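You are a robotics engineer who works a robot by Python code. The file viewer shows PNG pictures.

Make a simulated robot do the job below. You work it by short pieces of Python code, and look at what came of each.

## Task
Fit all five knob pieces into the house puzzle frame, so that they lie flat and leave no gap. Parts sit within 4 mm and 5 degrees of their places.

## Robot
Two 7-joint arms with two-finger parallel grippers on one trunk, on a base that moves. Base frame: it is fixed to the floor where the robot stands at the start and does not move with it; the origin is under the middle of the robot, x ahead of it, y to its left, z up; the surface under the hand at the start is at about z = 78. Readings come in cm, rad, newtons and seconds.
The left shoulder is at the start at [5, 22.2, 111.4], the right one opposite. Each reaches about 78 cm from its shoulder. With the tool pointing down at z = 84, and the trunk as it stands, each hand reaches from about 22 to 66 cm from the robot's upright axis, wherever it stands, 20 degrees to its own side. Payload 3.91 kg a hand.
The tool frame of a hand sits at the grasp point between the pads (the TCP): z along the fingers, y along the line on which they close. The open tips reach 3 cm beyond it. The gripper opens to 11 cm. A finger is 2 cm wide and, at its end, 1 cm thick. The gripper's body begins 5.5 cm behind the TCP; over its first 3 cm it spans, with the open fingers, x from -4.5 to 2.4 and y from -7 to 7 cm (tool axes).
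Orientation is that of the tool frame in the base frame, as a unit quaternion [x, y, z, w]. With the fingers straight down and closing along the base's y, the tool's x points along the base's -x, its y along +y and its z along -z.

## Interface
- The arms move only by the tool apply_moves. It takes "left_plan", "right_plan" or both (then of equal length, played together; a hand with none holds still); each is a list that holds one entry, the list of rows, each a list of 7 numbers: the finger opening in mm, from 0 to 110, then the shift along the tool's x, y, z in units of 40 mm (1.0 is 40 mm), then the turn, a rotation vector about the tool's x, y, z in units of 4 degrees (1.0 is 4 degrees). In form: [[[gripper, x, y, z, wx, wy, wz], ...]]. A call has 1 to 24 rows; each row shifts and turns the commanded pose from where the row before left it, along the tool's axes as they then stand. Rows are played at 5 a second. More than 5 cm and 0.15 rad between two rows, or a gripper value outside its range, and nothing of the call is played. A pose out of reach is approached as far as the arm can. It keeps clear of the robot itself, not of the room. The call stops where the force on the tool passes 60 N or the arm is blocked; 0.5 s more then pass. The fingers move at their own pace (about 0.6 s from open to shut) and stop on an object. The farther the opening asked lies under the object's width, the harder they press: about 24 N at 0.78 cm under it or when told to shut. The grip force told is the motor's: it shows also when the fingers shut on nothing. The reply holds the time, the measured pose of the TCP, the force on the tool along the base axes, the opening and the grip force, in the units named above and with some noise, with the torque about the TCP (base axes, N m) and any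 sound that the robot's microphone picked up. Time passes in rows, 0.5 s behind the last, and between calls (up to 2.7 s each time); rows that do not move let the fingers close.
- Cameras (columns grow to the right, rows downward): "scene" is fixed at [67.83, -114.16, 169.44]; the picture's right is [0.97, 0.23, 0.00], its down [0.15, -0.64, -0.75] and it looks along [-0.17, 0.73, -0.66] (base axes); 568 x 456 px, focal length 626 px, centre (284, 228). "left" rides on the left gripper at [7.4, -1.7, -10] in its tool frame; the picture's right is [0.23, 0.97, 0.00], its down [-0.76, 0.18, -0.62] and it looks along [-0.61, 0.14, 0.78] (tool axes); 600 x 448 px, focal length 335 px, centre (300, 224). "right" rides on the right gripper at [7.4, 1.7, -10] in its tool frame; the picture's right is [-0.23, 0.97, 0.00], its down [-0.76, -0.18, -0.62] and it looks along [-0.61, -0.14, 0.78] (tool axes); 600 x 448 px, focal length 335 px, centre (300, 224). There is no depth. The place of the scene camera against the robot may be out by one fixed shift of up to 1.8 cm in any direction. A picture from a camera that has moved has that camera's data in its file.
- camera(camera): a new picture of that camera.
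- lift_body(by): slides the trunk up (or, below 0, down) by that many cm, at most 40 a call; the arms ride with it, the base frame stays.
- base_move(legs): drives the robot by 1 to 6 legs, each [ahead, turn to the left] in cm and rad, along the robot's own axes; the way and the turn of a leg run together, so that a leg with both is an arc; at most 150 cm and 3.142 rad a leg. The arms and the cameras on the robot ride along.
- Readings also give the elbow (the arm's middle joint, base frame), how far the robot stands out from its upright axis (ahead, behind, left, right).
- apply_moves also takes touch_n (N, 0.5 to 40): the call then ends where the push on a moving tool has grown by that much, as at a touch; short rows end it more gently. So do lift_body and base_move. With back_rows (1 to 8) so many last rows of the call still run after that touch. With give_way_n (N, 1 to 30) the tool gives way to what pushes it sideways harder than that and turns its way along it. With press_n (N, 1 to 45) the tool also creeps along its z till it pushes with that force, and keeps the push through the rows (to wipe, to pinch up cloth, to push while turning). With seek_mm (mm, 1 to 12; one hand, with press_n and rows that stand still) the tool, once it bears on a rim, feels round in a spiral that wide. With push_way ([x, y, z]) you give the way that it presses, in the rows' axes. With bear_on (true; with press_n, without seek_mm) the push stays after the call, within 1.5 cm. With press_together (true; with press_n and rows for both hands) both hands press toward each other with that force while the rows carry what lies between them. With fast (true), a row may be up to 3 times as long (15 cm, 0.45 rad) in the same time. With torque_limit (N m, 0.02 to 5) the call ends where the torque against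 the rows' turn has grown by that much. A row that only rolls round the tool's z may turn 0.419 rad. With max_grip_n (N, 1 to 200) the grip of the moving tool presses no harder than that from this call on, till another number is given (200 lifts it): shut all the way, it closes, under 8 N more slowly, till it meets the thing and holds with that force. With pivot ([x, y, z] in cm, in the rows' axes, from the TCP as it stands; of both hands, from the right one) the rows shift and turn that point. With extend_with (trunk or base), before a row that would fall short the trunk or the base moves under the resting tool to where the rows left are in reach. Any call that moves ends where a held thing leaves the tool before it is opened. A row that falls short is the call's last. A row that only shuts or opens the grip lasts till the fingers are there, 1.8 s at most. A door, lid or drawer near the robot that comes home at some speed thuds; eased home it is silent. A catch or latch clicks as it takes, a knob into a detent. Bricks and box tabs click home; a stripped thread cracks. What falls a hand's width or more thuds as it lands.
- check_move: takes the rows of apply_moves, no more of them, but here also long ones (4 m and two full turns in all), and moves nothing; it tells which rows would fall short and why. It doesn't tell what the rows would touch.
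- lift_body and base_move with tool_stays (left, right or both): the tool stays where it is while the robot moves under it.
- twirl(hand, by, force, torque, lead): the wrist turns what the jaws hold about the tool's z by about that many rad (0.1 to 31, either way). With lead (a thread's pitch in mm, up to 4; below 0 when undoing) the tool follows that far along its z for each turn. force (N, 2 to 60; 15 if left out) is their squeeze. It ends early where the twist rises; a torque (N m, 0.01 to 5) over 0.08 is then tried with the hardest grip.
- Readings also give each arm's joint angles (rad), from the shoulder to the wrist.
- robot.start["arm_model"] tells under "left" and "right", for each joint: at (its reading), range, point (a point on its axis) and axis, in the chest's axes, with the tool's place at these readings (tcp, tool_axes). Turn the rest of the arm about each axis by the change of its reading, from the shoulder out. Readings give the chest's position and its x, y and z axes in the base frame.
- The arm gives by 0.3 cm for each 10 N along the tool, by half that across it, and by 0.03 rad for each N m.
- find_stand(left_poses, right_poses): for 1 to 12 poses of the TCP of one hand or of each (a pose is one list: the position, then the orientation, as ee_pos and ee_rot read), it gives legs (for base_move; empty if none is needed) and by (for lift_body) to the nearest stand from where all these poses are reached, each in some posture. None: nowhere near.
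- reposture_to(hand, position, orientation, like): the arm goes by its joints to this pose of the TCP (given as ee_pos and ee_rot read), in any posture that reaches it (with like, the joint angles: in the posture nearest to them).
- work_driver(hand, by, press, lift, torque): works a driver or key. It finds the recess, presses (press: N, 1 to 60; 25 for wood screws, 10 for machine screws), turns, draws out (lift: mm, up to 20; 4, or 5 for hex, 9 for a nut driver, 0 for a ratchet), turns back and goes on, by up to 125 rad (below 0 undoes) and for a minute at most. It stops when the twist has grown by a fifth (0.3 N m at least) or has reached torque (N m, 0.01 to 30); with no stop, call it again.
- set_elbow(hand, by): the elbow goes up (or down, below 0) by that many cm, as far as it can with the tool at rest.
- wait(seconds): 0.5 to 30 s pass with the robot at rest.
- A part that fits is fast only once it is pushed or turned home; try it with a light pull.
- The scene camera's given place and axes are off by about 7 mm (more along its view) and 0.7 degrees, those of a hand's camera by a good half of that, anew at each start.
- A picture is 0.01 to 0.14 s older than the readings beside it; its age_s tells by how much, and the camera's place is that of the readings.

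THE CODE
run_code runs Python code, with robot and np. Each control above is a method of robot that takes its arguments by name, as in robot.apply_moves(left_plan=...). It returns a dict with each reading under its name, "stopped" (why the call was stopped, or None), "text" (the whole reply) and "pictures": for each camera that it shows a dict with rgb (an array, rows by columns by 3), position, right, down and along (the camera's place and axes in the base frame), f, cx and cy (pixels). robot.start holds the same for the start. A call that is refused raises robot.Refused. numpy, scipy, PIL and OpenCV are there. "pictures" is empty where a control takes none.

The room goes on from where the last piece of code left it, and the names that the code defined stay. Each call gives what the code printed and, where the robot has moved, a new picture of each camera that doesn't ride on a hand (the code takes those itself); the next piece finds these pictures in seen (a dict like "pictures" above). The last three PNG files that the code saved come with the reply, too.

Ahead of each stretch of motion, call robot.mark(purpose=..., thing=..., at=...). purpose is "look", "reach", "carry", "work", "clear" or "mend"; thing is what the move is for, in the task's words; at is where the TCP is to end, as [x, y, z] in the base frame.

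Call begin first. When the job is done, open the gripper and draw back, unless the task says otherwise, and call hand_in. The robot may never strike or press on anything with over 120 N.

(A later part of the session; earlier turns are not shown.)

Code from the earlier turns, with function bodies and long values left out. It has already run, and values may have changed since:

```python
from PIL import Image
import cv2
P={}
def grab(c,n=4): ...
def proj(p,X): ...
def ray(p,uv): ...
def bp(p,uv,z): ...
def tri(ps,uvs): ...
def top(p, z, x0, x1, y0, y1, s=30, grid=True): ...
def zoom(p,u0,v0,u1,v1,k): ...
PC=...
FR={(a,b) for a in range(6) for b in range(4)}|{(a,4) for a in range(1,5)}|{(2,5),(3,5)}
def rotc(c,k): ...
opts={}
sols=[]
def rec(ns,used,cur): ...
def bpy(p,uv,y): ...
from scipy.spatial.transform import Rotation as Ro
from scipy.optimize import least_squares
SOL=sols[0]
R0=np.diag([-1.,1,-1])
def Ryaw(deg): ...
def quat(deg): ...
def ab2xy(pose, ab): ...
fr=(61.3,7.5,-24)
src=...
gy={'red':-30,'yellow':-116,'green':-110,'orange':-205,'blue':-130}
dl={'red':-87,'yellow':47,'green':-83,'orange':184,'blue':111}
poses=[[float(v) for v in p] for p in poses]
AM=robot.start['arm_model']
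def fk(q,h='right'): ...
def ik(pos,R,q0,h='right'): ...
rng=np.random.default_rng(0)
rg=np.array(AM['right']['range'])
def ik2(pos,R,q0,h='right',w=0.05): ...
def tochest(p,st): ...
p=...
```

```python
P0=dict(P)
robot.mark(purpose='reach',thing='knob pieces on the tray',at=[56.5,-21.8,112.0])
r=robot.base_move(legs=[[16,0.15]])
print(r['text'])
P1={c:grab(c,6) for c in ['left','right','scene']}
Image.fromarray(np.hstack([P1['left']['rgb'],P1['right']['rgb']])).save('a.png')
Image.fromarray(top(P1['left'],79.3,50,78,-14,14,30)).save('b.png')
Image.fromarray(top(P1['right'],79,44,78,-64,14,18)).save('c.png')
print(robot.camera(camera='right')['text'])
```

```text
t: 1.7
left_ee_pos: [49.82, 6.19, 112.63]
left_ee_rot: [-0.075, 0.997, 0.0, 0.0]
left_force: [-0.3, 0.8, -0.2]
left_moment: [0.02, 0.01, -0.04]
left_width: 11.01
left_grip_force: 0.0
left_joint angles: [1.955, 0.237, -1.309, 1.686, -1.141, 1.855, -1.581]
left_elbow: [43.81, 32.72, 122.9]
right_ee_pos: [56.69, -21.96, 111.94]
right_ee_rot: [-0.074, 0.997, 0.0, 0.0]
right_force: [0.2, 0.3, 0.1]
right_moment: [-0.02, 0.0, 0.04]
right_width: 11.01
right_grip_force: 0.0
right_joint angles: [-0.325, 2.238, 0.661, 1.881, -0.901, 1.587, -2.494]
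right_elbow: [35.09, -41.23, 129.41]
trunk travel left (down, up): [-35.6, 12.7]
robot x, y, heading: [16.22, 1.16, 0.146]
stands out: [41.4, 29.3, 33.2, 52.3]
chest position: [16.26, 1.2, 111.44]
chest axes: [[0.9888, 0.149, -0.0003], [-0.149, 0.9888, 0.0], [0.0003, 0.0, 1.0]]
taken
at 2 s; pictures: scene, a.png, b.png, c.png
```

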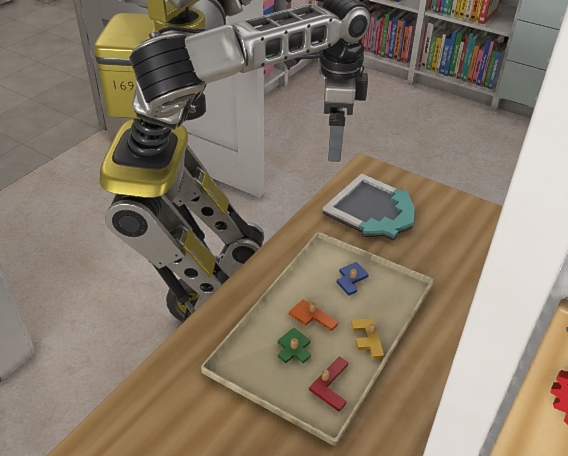

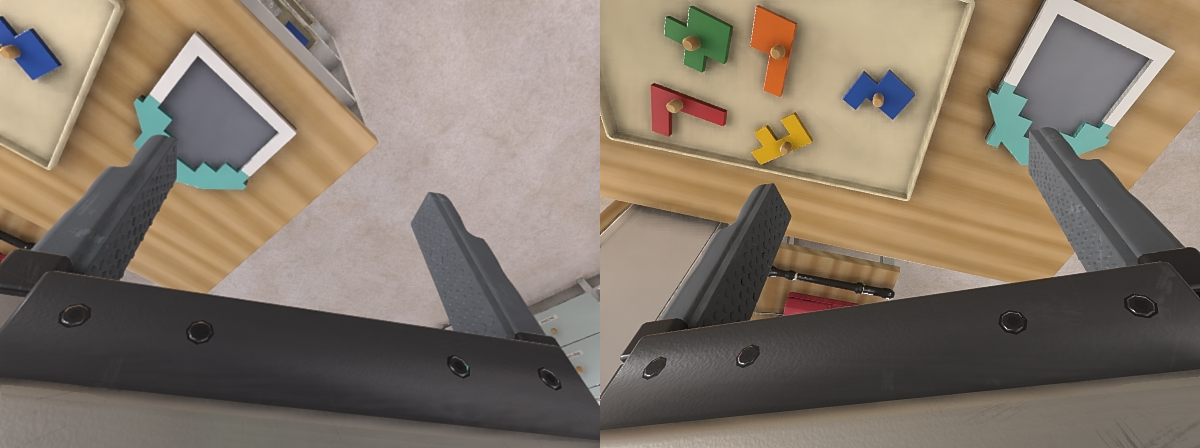

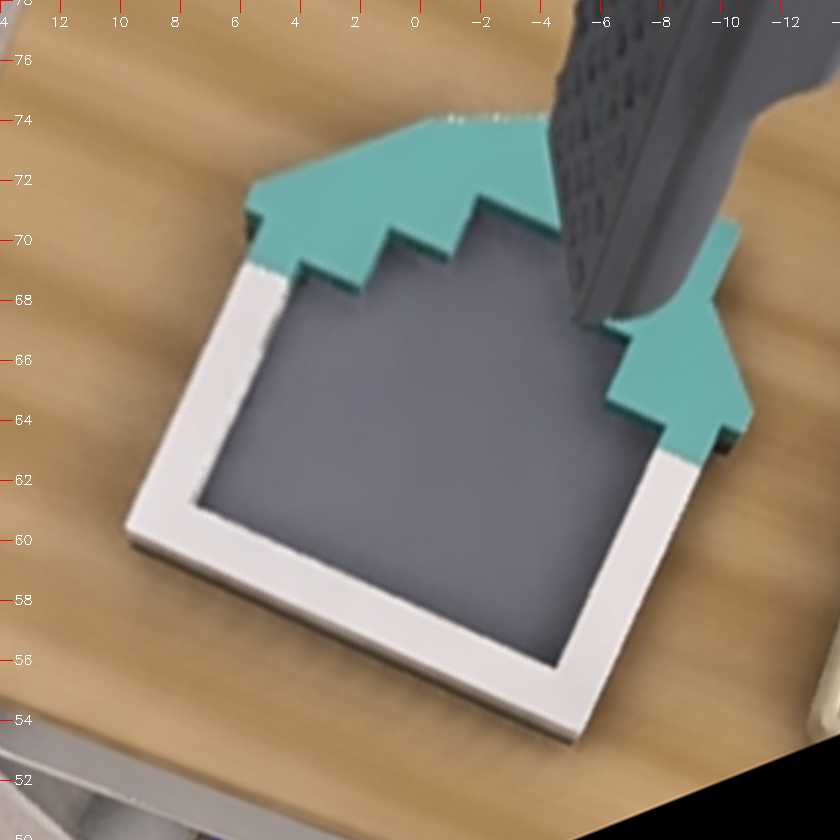

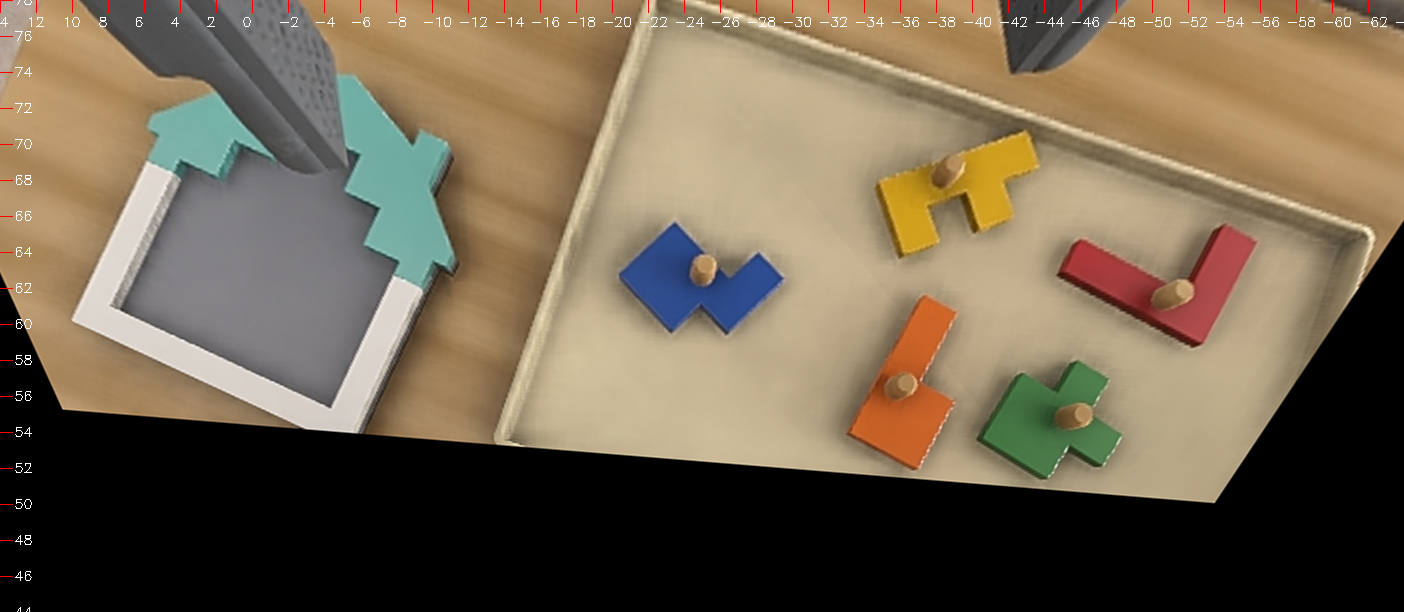

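```python
from scipy.spatial.transform import Slerp
S=r
print(robot.camera(camera='right').keys())
def pose(h='right'): return np.array(S[h+'_ee_pos'],float),Ro.from_quat(S[h+'_ee_rot']).as_matrix()
def yawof(R): 
    M=R@R0.T; return np.degrees(np.arctan2(M[1,0]-M[0,1],M[0,0]+M[1,1]))
def rows_from(p,R,way):
    rows=[]
    for p2,R2,g in way:
        d=R.T@(np.asarray(p2)-p);w=Ro.from_matrix(R.T@R2).as_rotvec(degrees=True)
        rows.append([float(g)]+[float(v) for v in d/4]+[float(v) for v in w/4]);p,R=np.asarray(p2,float),R2
    return rows
p,R=pose()
way=[([61,-50,92],Ryaw(-45),35),([61.3,-50.5,82.3],Ryaw(-45),35),([61.3,-50.5,90],Ryaw(-45),35),([62,-22,90],Ryaw(-90),35),([63.9,5.2,88],Ryaw(-132),35),([63.9,5.2,82.5],Ryaw(-132),35)]
print(robot.check_move(right_plan=[rows_from(p,R,way)])['text'])
p,R=pose('left')
print(robot.check_move(left_plan=[rows_from(p,R,[([42,33,108],Ryaw(8.6),110)])])['text'])
ps=[robot.camera(camera='right')['pictures']['right'] for i in range(8)]
print(np.array([np.r_[q['position'],q['along']*100,q['right']*100] for q in ps]))
Image.fromarray(zoom(P1['right'],40,0,330,180,5)).save('a.png')
```

```text
dict_keys(['stopped', 'text', 'taken', 'pictures'])
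right hand would fall short: row 5, 6 (row 5: joint 1, 2 at its end (1 is at the shoulder); short by 13.8 cm and 0.367 rad; another posture of the arm reaches the last pose; with extend_with the robot looks for a place from which the rows are in reach)
every row is in reach
[[ 49.06 -21.14 122.    62.14  -5.06 -78.18   8.09  99.67  -0.03]
 [ 49.06 -21.14 122.    62.14  -5.06 -78.18   8.09  99.67  -0.03]
 [ 49.06 -21.14 122.    62.14  -5.06 -78.18   8.09  99.67  -0.03]
 [ 49.06 -21.14 122.    62.14  -5.06 -78.18   8.09  99.67  -0.03]
 [ 49.06 -21.14 122.    62.14  -5.06 -78.18   8.09  99.67  -0.03]
 [ 49.06 -21.14 122.    62.14  -5.06 -78.18   8.09  99.67  -0.03]
 [ 49.06 -21.14 122.    62.14  -5.06 -78.18   8.09  99.67  -0.03]
 [ 49.06 -21.14 122.    62.14  -5.06 -78.18   8.09  99.67  -0.03]]
at 2 s; pictures: scene, a.png
```

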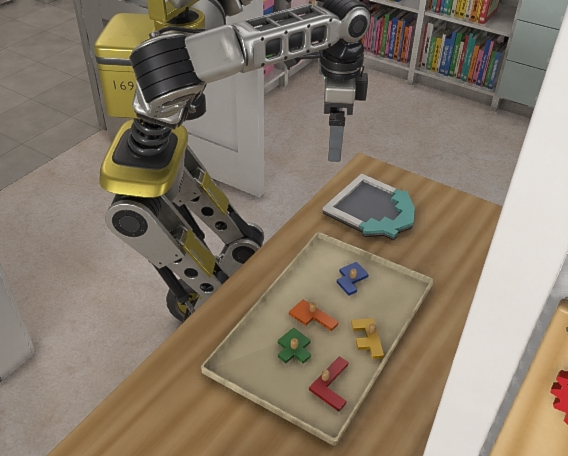

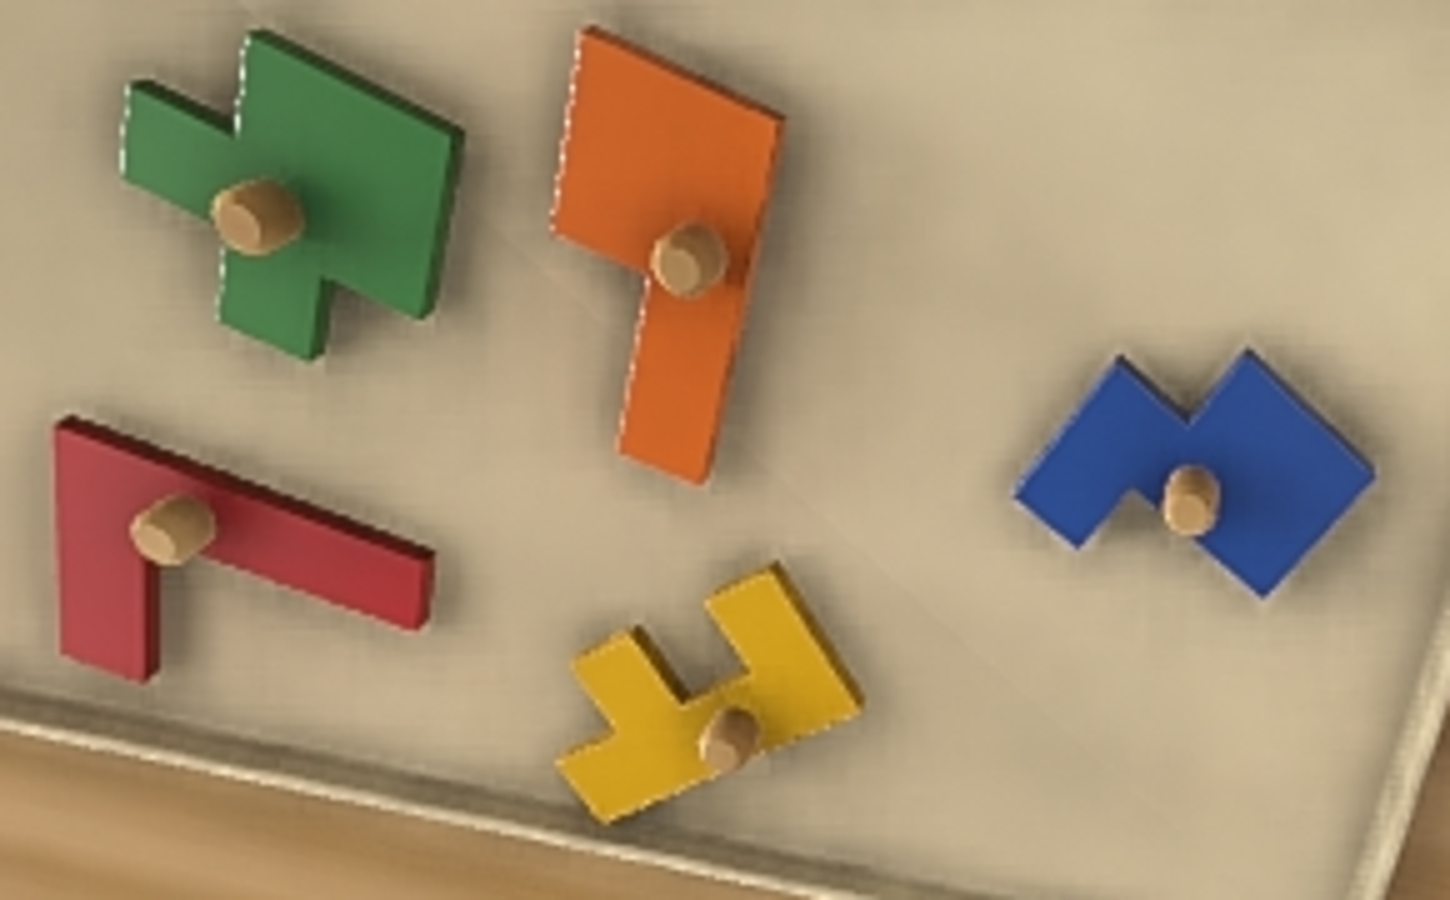

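```python
st=np.array([16.24,1.2,111.43,0.1495])
tgt=[60.5,-48,98]+quat(-50)
q,e=ik2(*tochest(tgt,st),np.array([1.3,1.2,-1.3,1.3,-1.7,1.6,-2.4]))
print(q,e,fk(q)[2][3])
q0=np.array(S['right_joint angles'])
for s in np.linspace(0,1,6):
    pp,RR,pts=fk(q0+(q-q0)*s);print(np.round(pp,1),np.round(RR[:,2],2),np.round(pts[3],1))
VIEWS=[]
robot.mark(purpose='reach',thing='red knob piece',at=[61.3,-50.5,82.4])
S=robot.reposture_to(hand='right',position=[float(v) for v in tgt[:3]],orientation=[float(v) for v in tgt[3:]],like=[float(v) for v in q])
print(S['text'])
P2=grab('right',3)
Image.fromarray(zoom(P2,0,0,600,448,2)).save('a.png')
```

```text
[ 1.4   1.53 -1.2   1.48 -1.6   1.76 -2.17] 5.446319032003455e-05 [  8.28 -51.87   0.17]
[ 36.6 -28.8   0.6] [ 0. -0. -1.] [ 12.7 -44.8  17.9]
[ 35.9 -40.    1.8] [ 0.11 -0.02 -0.99] [  6.6 -47.7  15.4]
[ 33.6 -48.7  -0.6] [ 0.14 -0.   -0.99] [  3.  -49.9  10.9]
[ 32.5 -53.6  -5.5] [ 0.13  0.04 -0.99] [  2.3 -51.3   5.9]
[ 33.6 -55.2 -10.6] [ 0.07  0.06 -1.  ] [  4.4 -52.    1.9]
[ 36.4 -55.2 -13.4] [-0.  0. -1.] [  8.3 -51.9   0.2]
t: 5.5
left_ee_pos: [49.85, 6.2, 112.66]
left_ee_rot: [-0.075, 0.997, 0.0, 0.0]
left_force: [-0.4, -0.4, -0.3]
left_moment: [-0.03, 0.0, 0.0]
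left_width: 11.01
left_grip_force: 0.0
left_joint angles: [1.957, 0.237, -1.312, 1.688, -1.14, 1.852, -1.581]
left_elbow: [43.37, 33.32, 123.02]
right_ee_pos: [60.63, -48.0, 97.97]
right_ee_rot: [0.423, 0.906, 0.0, 0.0]
right_force: [-0.1, -0.1, 0.0]
right_moment: [-0.01, 0.03, 0.04]
right_width: 11.01
right_grip_force: 0.0
right_joint angles: [1.314, 1.518, -1.115, 1.477, -1.602, 1.768, -2.169]
right_elbow: [32.24, -49.0, 111.44]
trunk travel left (down, up): [-35.6, 12.7]
robot x, y, heading: [16.28, 1.24, 0.15]
stands out: [43.1, 29.3, 33.2, 60.2]
chest position: [16.29, 1.2, 111.48]
chest axes: [[0.9888, 0.1491, 0.0001], [-0.1491, 0.9888, -0.0001], [-0.0001, 0.0, 1.0]]
at 6 s; pictures: scene, a.png
```

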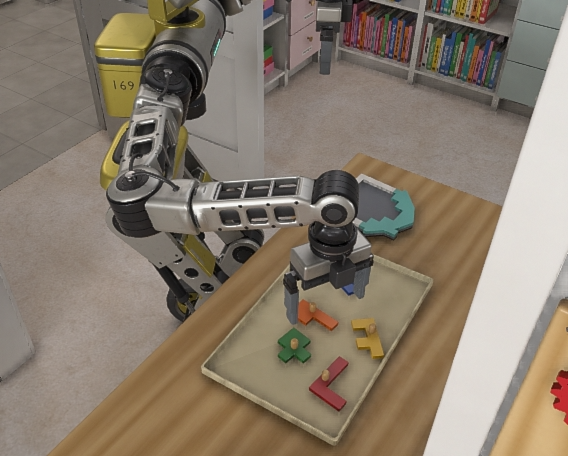

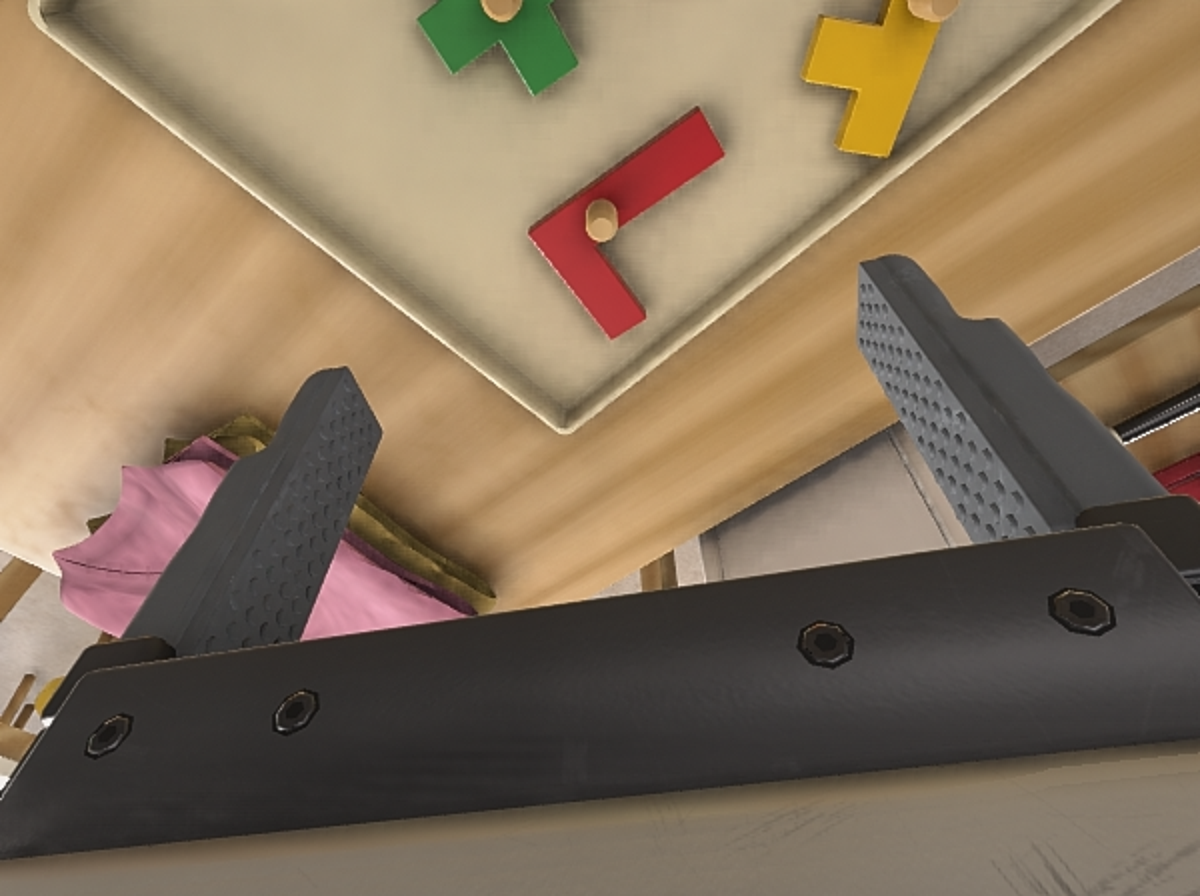

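```python
from scipy.ndimage import map_coordinates, gaussian_filter1d
def outline(cells):
    E={}
    for a,b in cells:
        for p,q,n in [((a,b),(a+1,b),(a,b-1)),((a+1,b),(a+1,b+1),(a+1,b)),((a+1,b+1),(a,b+1),(a,b+1)),((a,b+1),(a,b),(a-1,b))]:
            if n not in cells: E[p]=q
    s=min(E);L=[s]
    while E[L[-1]]!=s: L.append(E[L[-1]])
    L=np.array(L,float);d0=L-np.roll(L,1,0);d1=np.roll(L,-1,0)-L
    k=np.abs(d0-d1).sum(1)>0
    nrm=lambda d:np.stack([d[:,1],-d[:,0]],1)
    return L[k],(nrm(d0)+nrm(d1))[k]   # CCW vertices, outward offset dirs
OUT={}
for n,(cs,kn) in PC.items():
    V,N=outline(set(cs));OUT[n]=(V-np.array(kn)-.5,N)
V,N=outline(FR);OUT['frame']=((V-3)[::-1],N[::-1])
def poly(n,M):
    # vertices (a,b), material on the left of each edge
    if n=='frame': V,N=OUT[n];return V*M['c']+N*M['m']
    if n=='fout':
        h=3*M['c']+M['w'];return np.array([[-h,M['c']*.9],[-h,-h],[h,-h],[h,M['c']*.9]])
    V,N=OUT[n.split('_')[0]];return V*M['c']-N*M['s']
def place3(n,M,ab,dz=0):
    k='frame' if n=='fout' else n
    ab=np.asarray(ab,float)
    xy=ab2xy((M[k+'.x'],M[k+'.y'],M[k+'.t']),ab)
    z=M.get(k+'.z',M['zp'])
    z=z+dz+M.get(k+'.gx',0)*(xy[...,0]-M[k+'.x'])+M.get(k+'.gy',0)*(xy[...,1]-M[k+'.y'])
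    return np.concatenate([xy,np.broadcast_to(z,xy.shape[:-1])[...,None]],-1)
def camof(v,M):
    p=dict(v['p']);h=v['cam'];C=np.stack([p['right'],p['down'],p['along']],1)
    U,_,Vt=np.linalg.svd(C);C=U@Vt
    g=lambda pre:np.array([M.get(pre+str(i),0) for i in range(3)])
    p['position']=p['position']+C@g(h+'.t')+g(v['id']+'.t')
    C=Ro.from_rotvec(np.radians(g(v['id']+'.r'))).as_matrix()@C@Ro.from_rotvec(np.radians(g(h+'.r'))).as_matrix()
    p['right'],p['down'],p['along']=C.T
    p['f']=p['f']*(1+M.get(h+'.f',0))
    return p
HUE={'red':(170,4),'orange':(6,15),'yellow':(19,30),'green':(50,78),'blue':(103,122)}
def samp(im,uv): return np.stack([map_coordinates(im[...,k],[uv[...,1]-.5,uv[...,0]-.5],order=1,mode='nearest') for k in range(im.shape[-1])],-1)
def colok(n,rgb):
    hsv=cv2.cvtColor(np.clip(rgb,0,255).astype(np.uint8).reshape(-1,1,3),cv2.COLOR_RGB2HSV)[:,0].astype(int);h,s,v=hsv.T
    if n in('frame','fout'): return ((s<45)&(v>165))|((h>75)&(h<97)&(s>55)&(v>110))
    lo,hi=HUE[n.split('_')[0]]
    return (((h>=lo)&(h<=hi)) if lo<hi else ((h>=lo)|(h<=hi)))&(s>100)
def toolpose(p,h='right'):
    # TCP pose implied by the camera data
    C=np.stack([p['right'],p['down'],p['along']],1);R=C@CT[h].T
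    U,_,Vt=np.linalg.svd(R);R=U@Vt
    return p['position']-R@CP[h],R
def mkC(r,a):
    a=np.array(a)/np.linalg.norm(a);r=np.array(r)-a*(a@r);r/=np.linalg.norm(r);return np.stack([r,np.cross(a,r),a],1)
CT={'right':mkC([-.2277,.9737,0],[-.607,-.142,.782]),'left':mkC([.2277,.9737,0],[-.607,.142,.782])}
CP={'right':np.array([7.37,1.72,-10.05]),'left':np.array([7.37,-1.72,-10.05])}
def occl(v,M):
    p=camof(v,M);m=np.zeros(p['rgb'].shape[:2],np.uint8)
    t,R=toolpose(v['p'],v['cam']);w=v['w']/2
    def fill(X): cv2.fillConvexPoly(m,cv2.convexHull(np.round(proj(p,X)).astype(np.int32)),1)
    for sg in(-1,1):
        fill(np.array([t+R@[x,sg*y,z] for x in(-1.05,1.05) for y in(w,w+1.05) for z in(3.05,-5.5)]))
        fill(np.array([t+R@[x,sg*y,z] for x in(-1.2,1.2) for y in(w,w+1.9) for z in(0,-5.5)]))
    fill(np.array([t+R@[x,y,z] for x in(-4.5,2.4) for y in(-7,7) for z in(-5.5,-8.5)]))
    an=np.linspace(0,2*np.pi,12)
    for n in v['objs']:
        if n in('frame','fout'): continue
        ab=.68*np.stack([np.cos(an),np.sin(an)],1);fill(np.r_[place3(n,M,ab),place3(n,M,ab,2.2)])
    return cv2.dilate(m,np.ones((7,7),np.uint8))
def heldmask(v,M):
    p=camof(v,M);m=np.zeros(p['rgb'].shape[:2],np.uint8)
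    if v.get('held'):
        n=v['held']
        for dz in np.linspace(0,-M['th'],6): cv2.fillPoly(m,[np.round(proj(p,place3(n,M,poly(n,M),dz))).astype(np.int32)],1)
    return cv2.dilate(m,np.ones((9,9),np.uint8))
def measure(v,M,rad):
    p=camof(v,M);im=p['rgb'].astype(float);H,W=im.shape[:2];mask0=occl(v,M);hm=heldmask(v,M);obs={}
    for n in v['objs']:
        mask=mask0 if n==v.get('held') else mask0|hm
        V=poly(n,M);L=[]
        for i in range(len(V)-(n=='fout')):
            A,B=V[i],V[(i+1)%len(V)];ln=np.linalg.norm(B-A);d=(B-A)/ln;no=np.array([d[1],-d[0]])
            if min((place3(n,M,np.array([A,B]))-p['position'])@p['along'])<3: continue
            ua,ub=proj(p,place3(n,M,np.array([A,B])));lp=np.linalg.norm(ub-ua)
            k=int(min(lp/3,ln*4))
            if k<1: continue
            e=min(.4,max(3/lp,.2/ln));ts=np.linspace(e,1-e,k);ab=A+ts[:,None]*(B-A)
            u=proj(p,place3(n,M,ab));tg=(ub-ua)/lp;nn=np.array([tg[1],-tg[0]])
            if (proj(p,place3(n,M,ab[0]+.1*no))-u[0])@nn<0: nn=-nn
            sw=(proj(p,place3(n,M,ab,-M['th']))-u)@nn
            os_=np.arange(-rad-1,rad+1.01,.25)
            pr=np.mean([samp(im,u[:,None]+os_[None,:,None]*nn+tg*j) for j in(-1,0,1)],0)
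            g=np.linalg.norm(gaussian_filter1d(pr,2.4,axis=1,order=1),axis=2)*4
            for j in range(k):
                x,y=u[j]
                if not(3<x<W-3 and 3<y<H-3) or mask[int(y),int(x)]: continue
                if .3<sw[j]<2.5 and rad<3: continue
                gj=g[j];pk=[a for a in range(3,len(gj)-3) if gj[a]>=gj[a-1] and gj[a]>gj[a+1] and gj[a]>max(9,.3*gj.max())]
                if not pk: continue
                pk=np.array(pk);ok=colok(n,samp(im,u[j]+(os_[pk,None]-2.2)*nn))
                if not ok.any(): continue
                pk=pk[ok];a=pk[0] if sw[j]>1.5 else pk[np.argmax(gj[pk])]
                o=os_[a]+.125*(gj[a-1]-gj[a+1])/(gj[a-1]-2*gj[a]+gj[a+1])
                L.append(np.r_[i,ts[j],u[j]+o*nn,nn])
        if L: obs[n]=np.array(L)
    v['obs']=obs
def resid(v,M):
    p=camof(v,M);out=[np.zeros(0)]
    for n,o in v['obs'].items():
        V=poly(n,M);i=o[:,0].astype(int);ab=V[i]+o[:,1:2]*(V[(i+1)%len(V)]-V[i])
        out.append(((proj(p,place3(n,M,ab))-o[:,2:4])*o[:,4:6]).sum(1)+M.get('biasf' if n[0]=='f' else 'bias',0))
    return np.concatenate(out)
PRI={}
def fit(views,M,keys,rads=(2,),meas=None,show=True):
    for rad in rads:
        for v in (views if meas is None else meas): measure(v,M,rad)
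        pk=[k for k in keys if k in PRI]
        def f(x):
            m=dict(M);m.update(zip(keys,x))
            r=np.concatenate([resid(v,m) for v in views]);r=np.sign(r)*np.sqrt(np.log1p((r/.5)**2))*.5
            return np.r_[r/.6,[(m[k]-PRI[k][0])/PRI[k][1] for k in pk]]
        s=least_squares(f,[M.get(k,0) for k in keys],x_scale='jac',max_nfev=30);M.update(zip(keys,s.x))
    sd=np.sqrt(np.diag(np.linalg.pinv(s.jac.T@s.jac)))
    if show:
        print('; '.join(f'{k} {M[k]:.3f}±{e:.3f}' for k,e in zip(keys,sd) if not(k[0]=='v')))
        print([(v['id'],len(resid(v,M)),round(float(np.median(np.abs(resid(v,M)))),2),[round(M.get(v['id']+'.t'+str(i),0),2) for i in range(3)]) for v in views])
def overlay(v,M,box=None,k=2,extra=()):
    p=camof(v,M);box=box or(0,0,600,448);im=zoom(p,*box,k).copy();o0=np.array(box[:2])
    for n in list(v['objs'])+list(extra):
        cv2.polylines(im,[np.round(((proj(p,place3(n,M,poly(n,M)))-o0)*k-.5)*16).astype(np.int32)],n!='fout',(255,0,255) if n in v['objs'] else (0,255,255),1,cv2.LINE_AA,4)
        for o in v.get('obs',{}).get(n,[]): cv2.circle(im,tuple(int(a) for a in (o[2:4]-o0)*k),1,(0,255,0),-1)
    return im
M={'c':2.2,'s':.05,'m':.05,'w':1.7,'zp':79.1,'th':.8,'frame.z':79.4,'frame.t':-24}
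M['frame.x'],M['frame.y']=ab2xy((61.0,7.55,-24),[6.6,6.6])
for n,(x,y,t) in {'red':(61.3,-50.5,-27),'yellow':(68.1,-38.3,19),'green':(54.8,-45.2,-31),'orange':(56.4,-35.8,-28),'blue':(62.6,-25,-45)}.items(): M[n+'.x'],M[n+'.y'],M[n+'.t']=x,y,t
for h in('left','right'):
    for i in range(3): PRI[f'{h}.t{i}']=(0,.3);PRI[f'{h}.r{i}']=(0,.35)
PRI['bias']=PRI['biasf']=(0,.3)
def addview(p,cam,w,objs,held=None):
    v={'id':'v%d'%len(VIEWS),'p':p,'cam':cam,'w':w,'objs':list(objs),'held':held};VIEWS.append(v)
    for i in range(3): PRI[f"{v['id']}.t{i}"]=(0,.05);PRI[f"{v['id']}.r{i}"]=(0,.06)
    return v
VIEWS=[]
addview(P0['left'],'left',11,['frame','fout']);addview(P1['left'],'left',11,['frame','fout','blue'])
addview(P0['right'],'right',11,list(PC)+['frame','fout']);addview(P1['right'],'right',11,list(PC)+['frame','fout']);addview(P2,'right',11,['red','green','yellow'])
def vkeys(vs): return [f"{v['id']}.{a}{i}" for v in vs for a in'tr' for i in range(3)]
def okeys(ns): return [n+a for n in ns for a in('.x','.y','.t')]
GK=['c','s','m','w','zp','frame.z','bias','biasf']+[f'{h}.{a}{i}' for h in('right','left') for a in'tr' for i in range(3)]
import time;t0=time.time()
fit(VIEWS,M,GK+okeys(list(PC)+['frame'])+vkeys(VIEWS),rads=(5,3,2));print(time.time()-t0)
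Image.fromarray(overlay(VIEWS[3],M,(0,0,600,200),3)).save('a.png');Image.fromarray(overlay(VIEWS[4],M,(190,0,500,190),5)).save('b.png')
```

```text
c 2.197±0.008; s 0.074±0.012; m 0.007±0.027; w 1.573±0.027; zp 79.461±0.240; frame.z 80.301±0.244; bias 0.008±0.092; biasf 0.170±0.111; right.t0 -0.082±0.118; right.t1 -0.109±0.166; right.t2 -0.111±0.181; right.r0 -0.574±0.112; right.r1 0.462±0.107; right.r2 -0.350±0.127; left.t0 -0.121±0.175; left.t1 -0.272±0.189; left.t2 -0.193±0.197; left.r0 -0.107±0.155; left.r1 -0.251±0.163; left.r2 -0.160±0.136; yellow.x 68.404±0.137; yellow.y -38.020±0.116; yellow.t 19.463±0.288; red.x 61.838±0.122; red.y -50.076±0.109; red.t -27.507±0.211; orange.x 56.798±0.112; orange.y -35.442±0.101; orange.t -27.973±0.313; green.x 55.237±0.107; green.y -44.753±0.096; green.t -31.914±0.280; blue.x 62.926±0.129; blue.y -24.825±0.117; blue.t -46.172±0.353; frame.x 64.018±0.153; frame.y -1.525±0.146; frame.t -24.352±0.154
[('v0', 116, 0.05, [np.float64(-0.02), np.float64(0.0), np.float64(0.0)]), ('v1', 140, 0.05, [np.float64(0.01), np.float64(-0.01), np.float64(-0.0)]), ('v2', 194, 0.08, [np.float64(-0.02), np.float64(0.03), np.float64(-0.01)]), ('v3', 384, 0.08, [np.float64(0.02), np.float64(-0.04), np.float64(-0.01)]), ('v4', 158, 0.17, [np.float64(0.0), np.float64(0.01), np.float64(0.02)])]
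6.919557571411133
at 6 s; pictures: a.png, b.png
```

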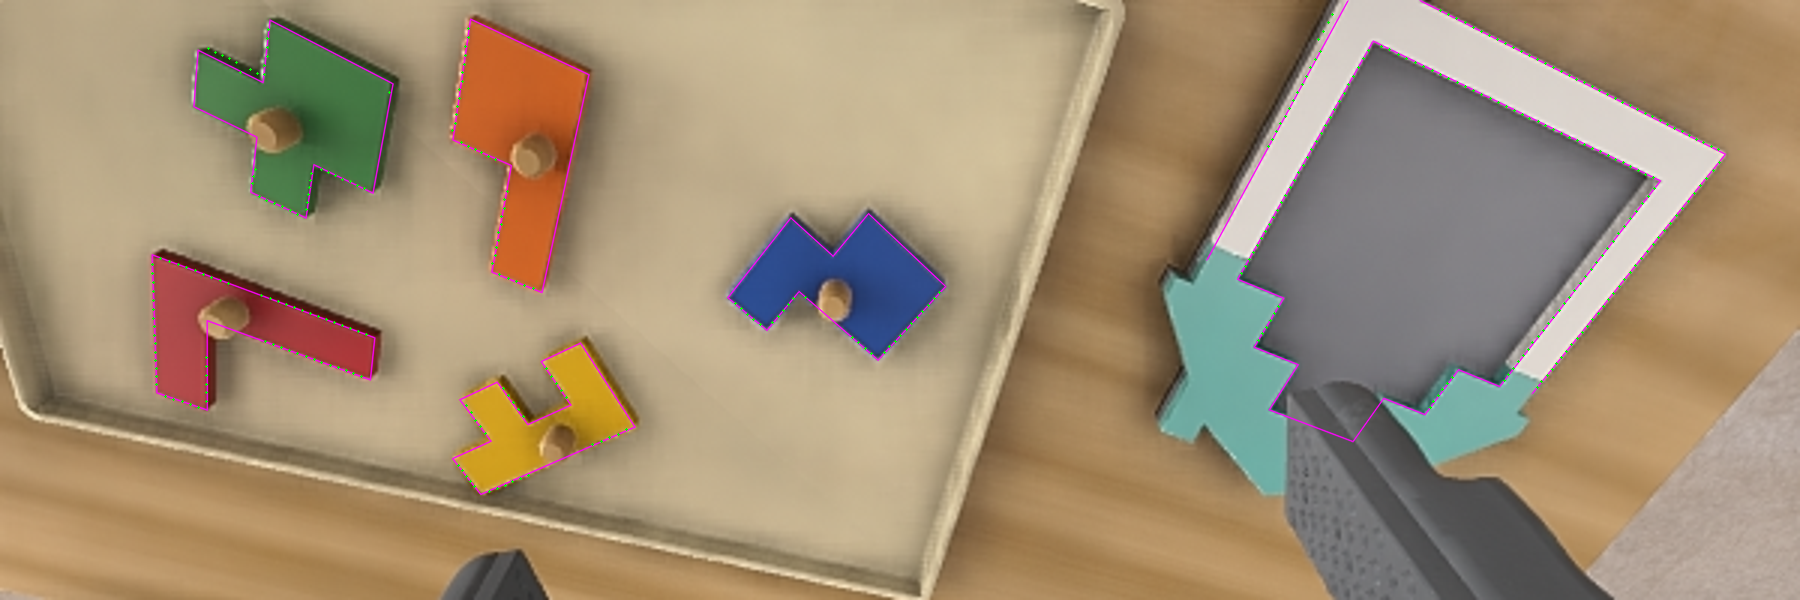

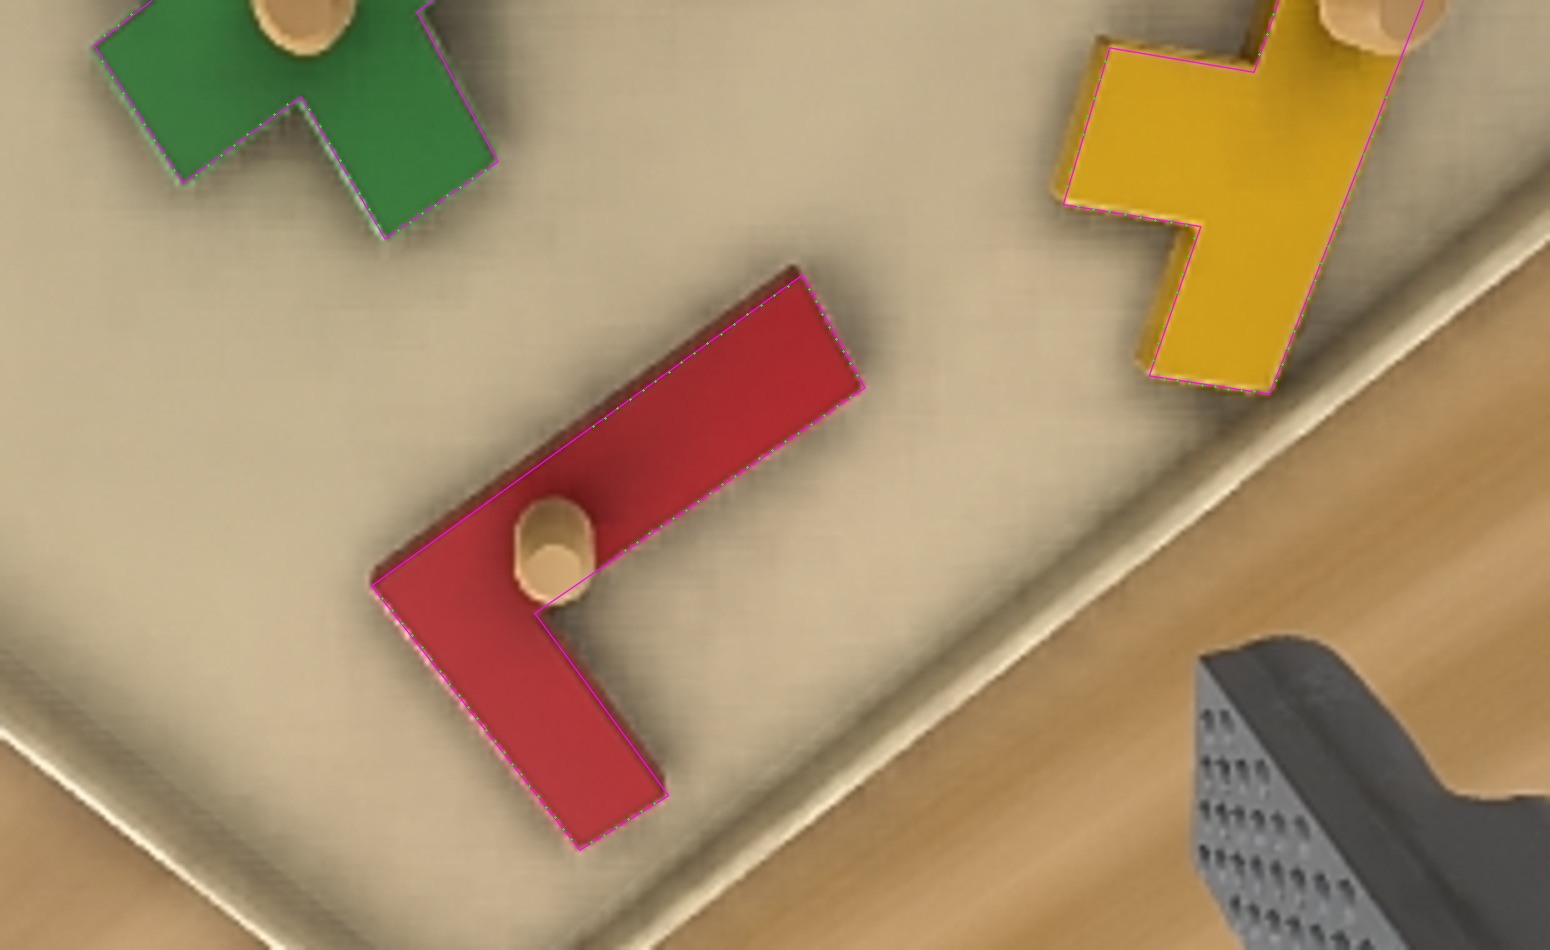

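```python
CMD={'right':[np.array(tgt[:3],float),-50.,110.],'left':[np.array(S['left_ee_pos'],float),8.6,110.]}
def ease(n):
    t=np.arange(1,n+1)/n;return .5*t+.5*(3*t**2-2*t**3)
def path(h,pos,yaw=None,g=None,n=None,via=None):
    p0,y0,g0=CMD[h];pos=np.array(pos,float);yaw=y0 if yaw is None else yaw;g=g0 if g is None else g
    if via is None: curve=p0+np.linspace(0,1,200)[:,None]*(pos-p0)
    else:
        t=np.linspace(0,1,200)[:,None];a,b=np.array(via[0]),np.array(via[1]);curve=(1-t)**3*p0+3*t*(1-t)**2*a+3*t*t*(1-t)*b+t**3*pos
    L=np.r_[0,np.cumsum(np.linalg.norm(np.diff(curve,axis=0),axis=1))]
    n=n or int(max(2,np.ceil(L[-1]/3.2),np.ceil(abs(yaw-y0)/6.6)))
    way=[]
    for s in ease(n):
        pt=np.array([np.interp(s*L[-1],L,curve[:,k]) for k in range(3)])
        way.append((pt,Ryaw(y0+(yaw-y0)*s),g0+(g-g0)*min(1,s*1.5)))
    return rows_from(p0,Ryaw(y0),way),[pos,yaw,g]
def rep():
    print('stop:',S['stopped'],'| t',S['t'],'pos',S['right_ee_pos'],'yaw %.2f'%yawof(pose()[1]),'rot',S['right_ee_rot'],'F',S['right_force'],'M',S['right_moment'],'w',S['right_width'],'grip',S['right_grip_force'],'q',S['right_joint angles'],'chest',S['chest position'],'| cmd',CMD['right'][0],round(CMD['right'][1],2),[l for l in S['text'].split('\n') if 'sound' in l or 'heard' in l])
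def go(pos,yaw=None,g=None,n=None,via=None,**kw):
    global S
    rows,c=path('right',pos,yaw,g,n,via)
    for i in range(0,len(rows),24):
        S=robot.apply_moves(right_plan=[rows[i:i+24]],**kw)
        if S['stopped']: break
    CMD['right']=c;rep()
rr,cr=path('right',[M['red.x'],M['red.y'],86.5],-50,36,n=10)
rl,cl=path('left',[40,32,110],8.6,110,n=10)
print(robot.check_move(right_plan=[rr],left_plan=[rl])['text'])
robot.mark(purpose='reach',thing='red knob piece',at=[float(M['red.x']),float(M['red.y']),82.8])
S=robot.apply_moves(right_plan=[rr],left_plan=[rl]);CMD['right']=cr;CMD['left']=cl;rep();print(S['left_ee_pos'],S['left_elbow'],S['pictures'].keys())
v=addview(grab('right',1),'right',S['right_width'],['red','green','yellow']);print(toolpose(v['p']))
PRI['c']=(2.2,.002)
fit(VIEWS,M,GK+okeys(list(PC)+['frame'])+vkeys(VIEWS),rads=(6,3,2),meas=[v])
im=overlay(v,M,(120,0,520,320),4)
t,R=toolpose(v['p'])
for x in(-1,1):
    for y in(-1,1): cv2.circle(im,tuple(int(a) for a in (proj(camof(v,M),t+R@[x,y*v['w']/2,3])-[120,0])*4),4,(0,255,255),1)
Image.fromarray(im).save('a.png')
```

```text
every row is in reach
stop: None | t 8.1 pos [61.78, -49.97, 86.53] yaw -49.90 rot [0.422, 0.907, 0.0, -0.003] F [0.1, 0.1, -0.4] M [0.03, 0.02, -0.02] w 3.6 grip 0.0 q [1.11, 1.47, -1.257, 1.339, -1.578, 1.424, -2.258] chest [16.25, 1.2, 111.47] | cmd [ 61.84 -50.08  86.5 ] -50 []
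[40.02, 32.06, 109.96] [24.41, 52.54, 116.32] dict_keys([])
(array([ 61.81, -49.91,  86.58]), array([[-0.64,  0.77, -0.  ],
       [ 0.77,  0.64,  0.  ],
       [ 0.01,  0.  , -1.  ]]))
c 2.200±0.002; s 0.080±0.007; m -0.010±0.022; w 1.558±0.024; zp 79.522±0.224; frame.z 80.330±0.235; bias 0.025±0.066; biasf 0.149±0.111; right.t0 0.012±0.089; right.t1 -0.123±0.160; right.t2 -0.137±0.179; right.r0 -0.638±0.092; right.r1 0.388±0.099; right.r2 -0.405±0.123; left.t0 -0.089±0.165; left.t1 -0.235±0.186; left.t2 -0.155±0.194; left.r0 -0.068±0.153; left.r1 -0.276±0.160; left.r2 -0.204±0.135; yellow.x 68.415±0.089; yellow.y -37.980±0.108; yellow.t 19.429±0.226; red.x 61.858±0.084; red.y -50.050±0.097; red.t -27.415±0.167; orange.x 56.811±0.082; orange.y -35.402±0.092; orange.t -27.990±0.310; green.x 55.261±0.079; green.y -44.718±0.088; green.t -31.723±0.249; blue.x 62.926±0.096; blue.y -24.787±0.104; blue.t -46.104±0.351; frame.x 64.011±0.133; frame.y -1.509±0.116; frame.t -24.322±0.152
[('v0', 116, 0.06, [np.float64(-0.01), np.float64(0.0), np.float64(0.01)]), ('v1', 140, 0.06, [np.float64(0.01), np.float64(-0.0), np.float64(-0.01)]), ('v2', 194, 0.07, [np.float64(-0.02), np.float64(0.04), np.float64(-0.01)]), ('v3', 384, 0.07, [np.float64(0.02), np.float64(-0.04), np.float64(-0.01)]), ('v4', 158, 0.18, [np.float64(-0.01), np.float64(0.02), np.float64(0.04)]), ('v5', 166, 0.18, [np.float64(0.02), np.float64(-0.02), np.float64(-0.02)])]
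at 8 s; pictures: scene, a.png
```

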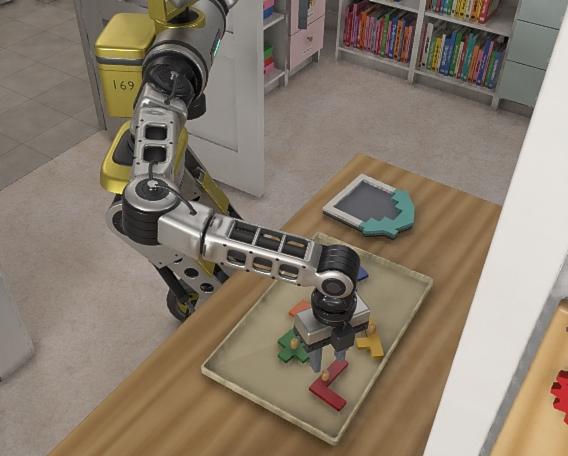

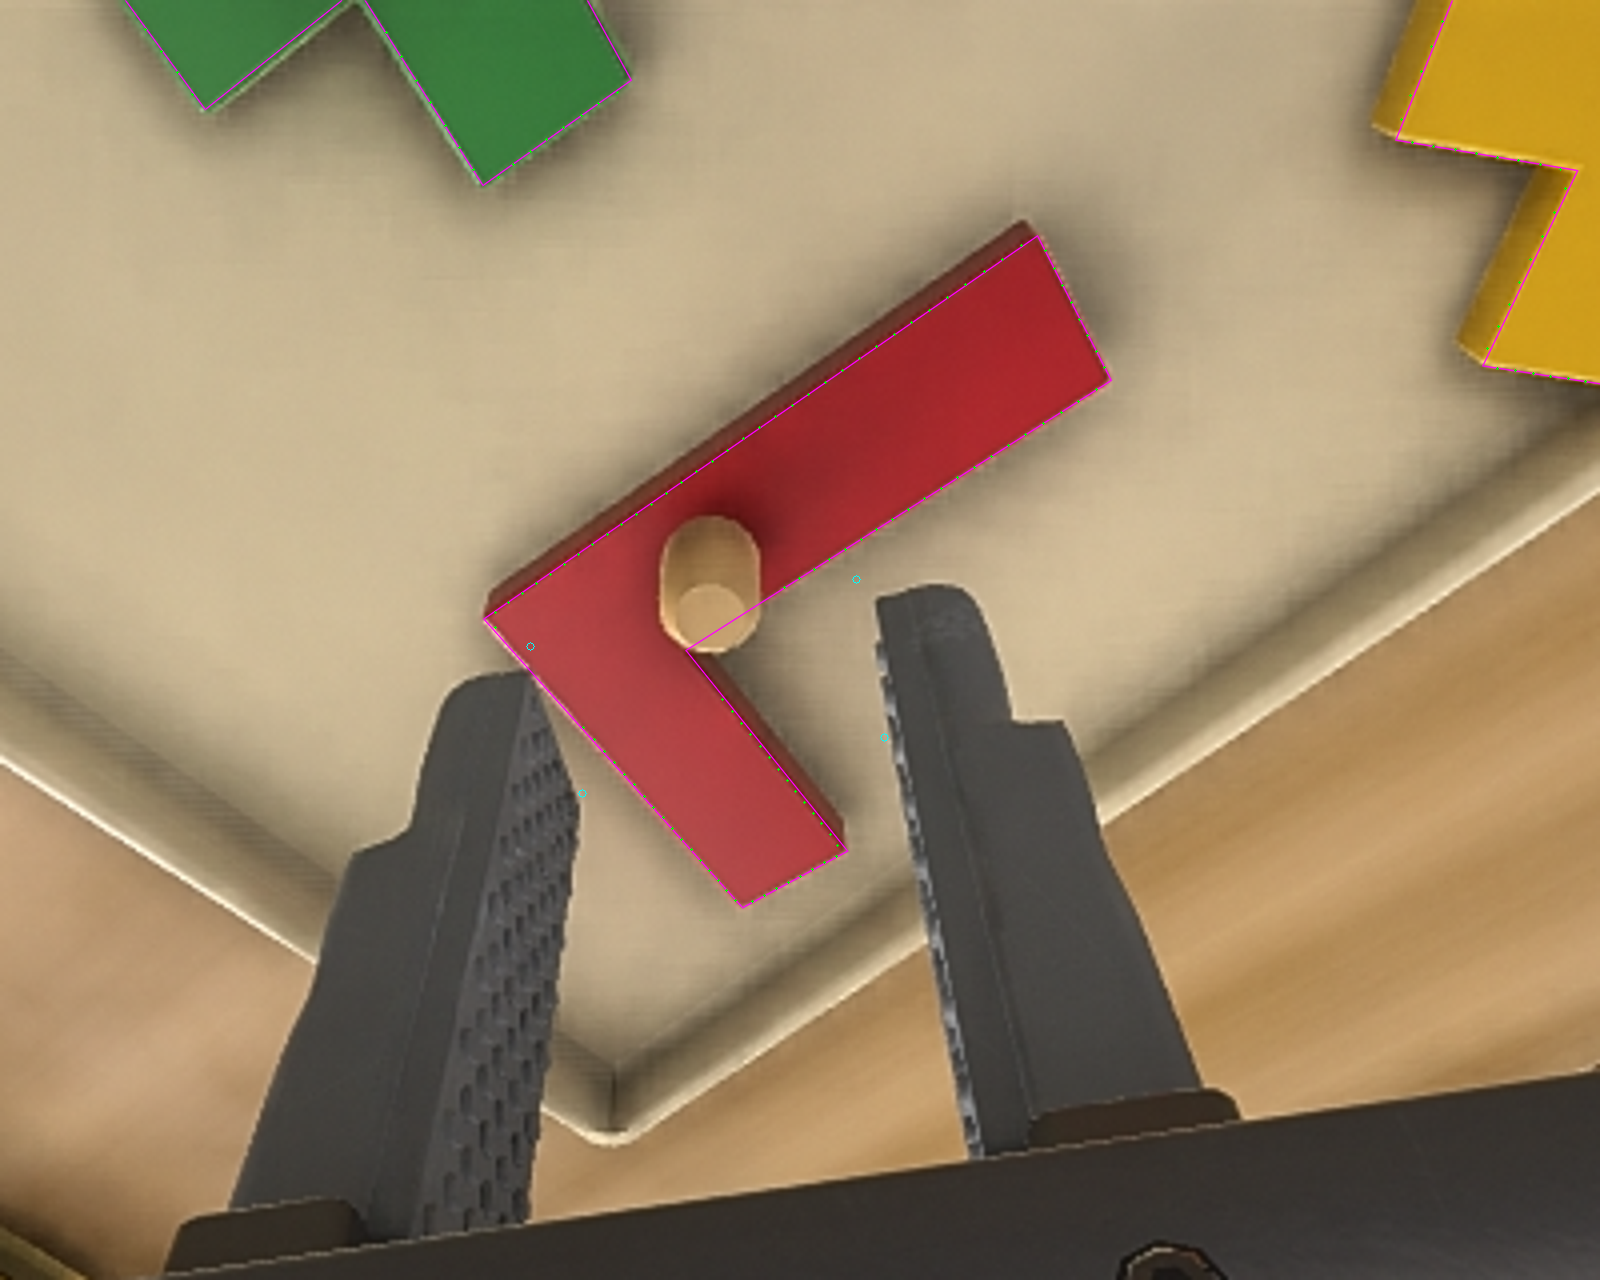

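```python
ims=[zoom(P2,155,170,205,230,10),zoom(P2,415,120,465,180,10),zoom(VIEWS[5]['p'],235,155,285,215,10),zoom(VIEWS[5]['p'],320,135,370,195,10)]
Image.fromarray(np.hstack(ims)).save('a.png')
```

```text
at 8 s; pictures: a.png
```

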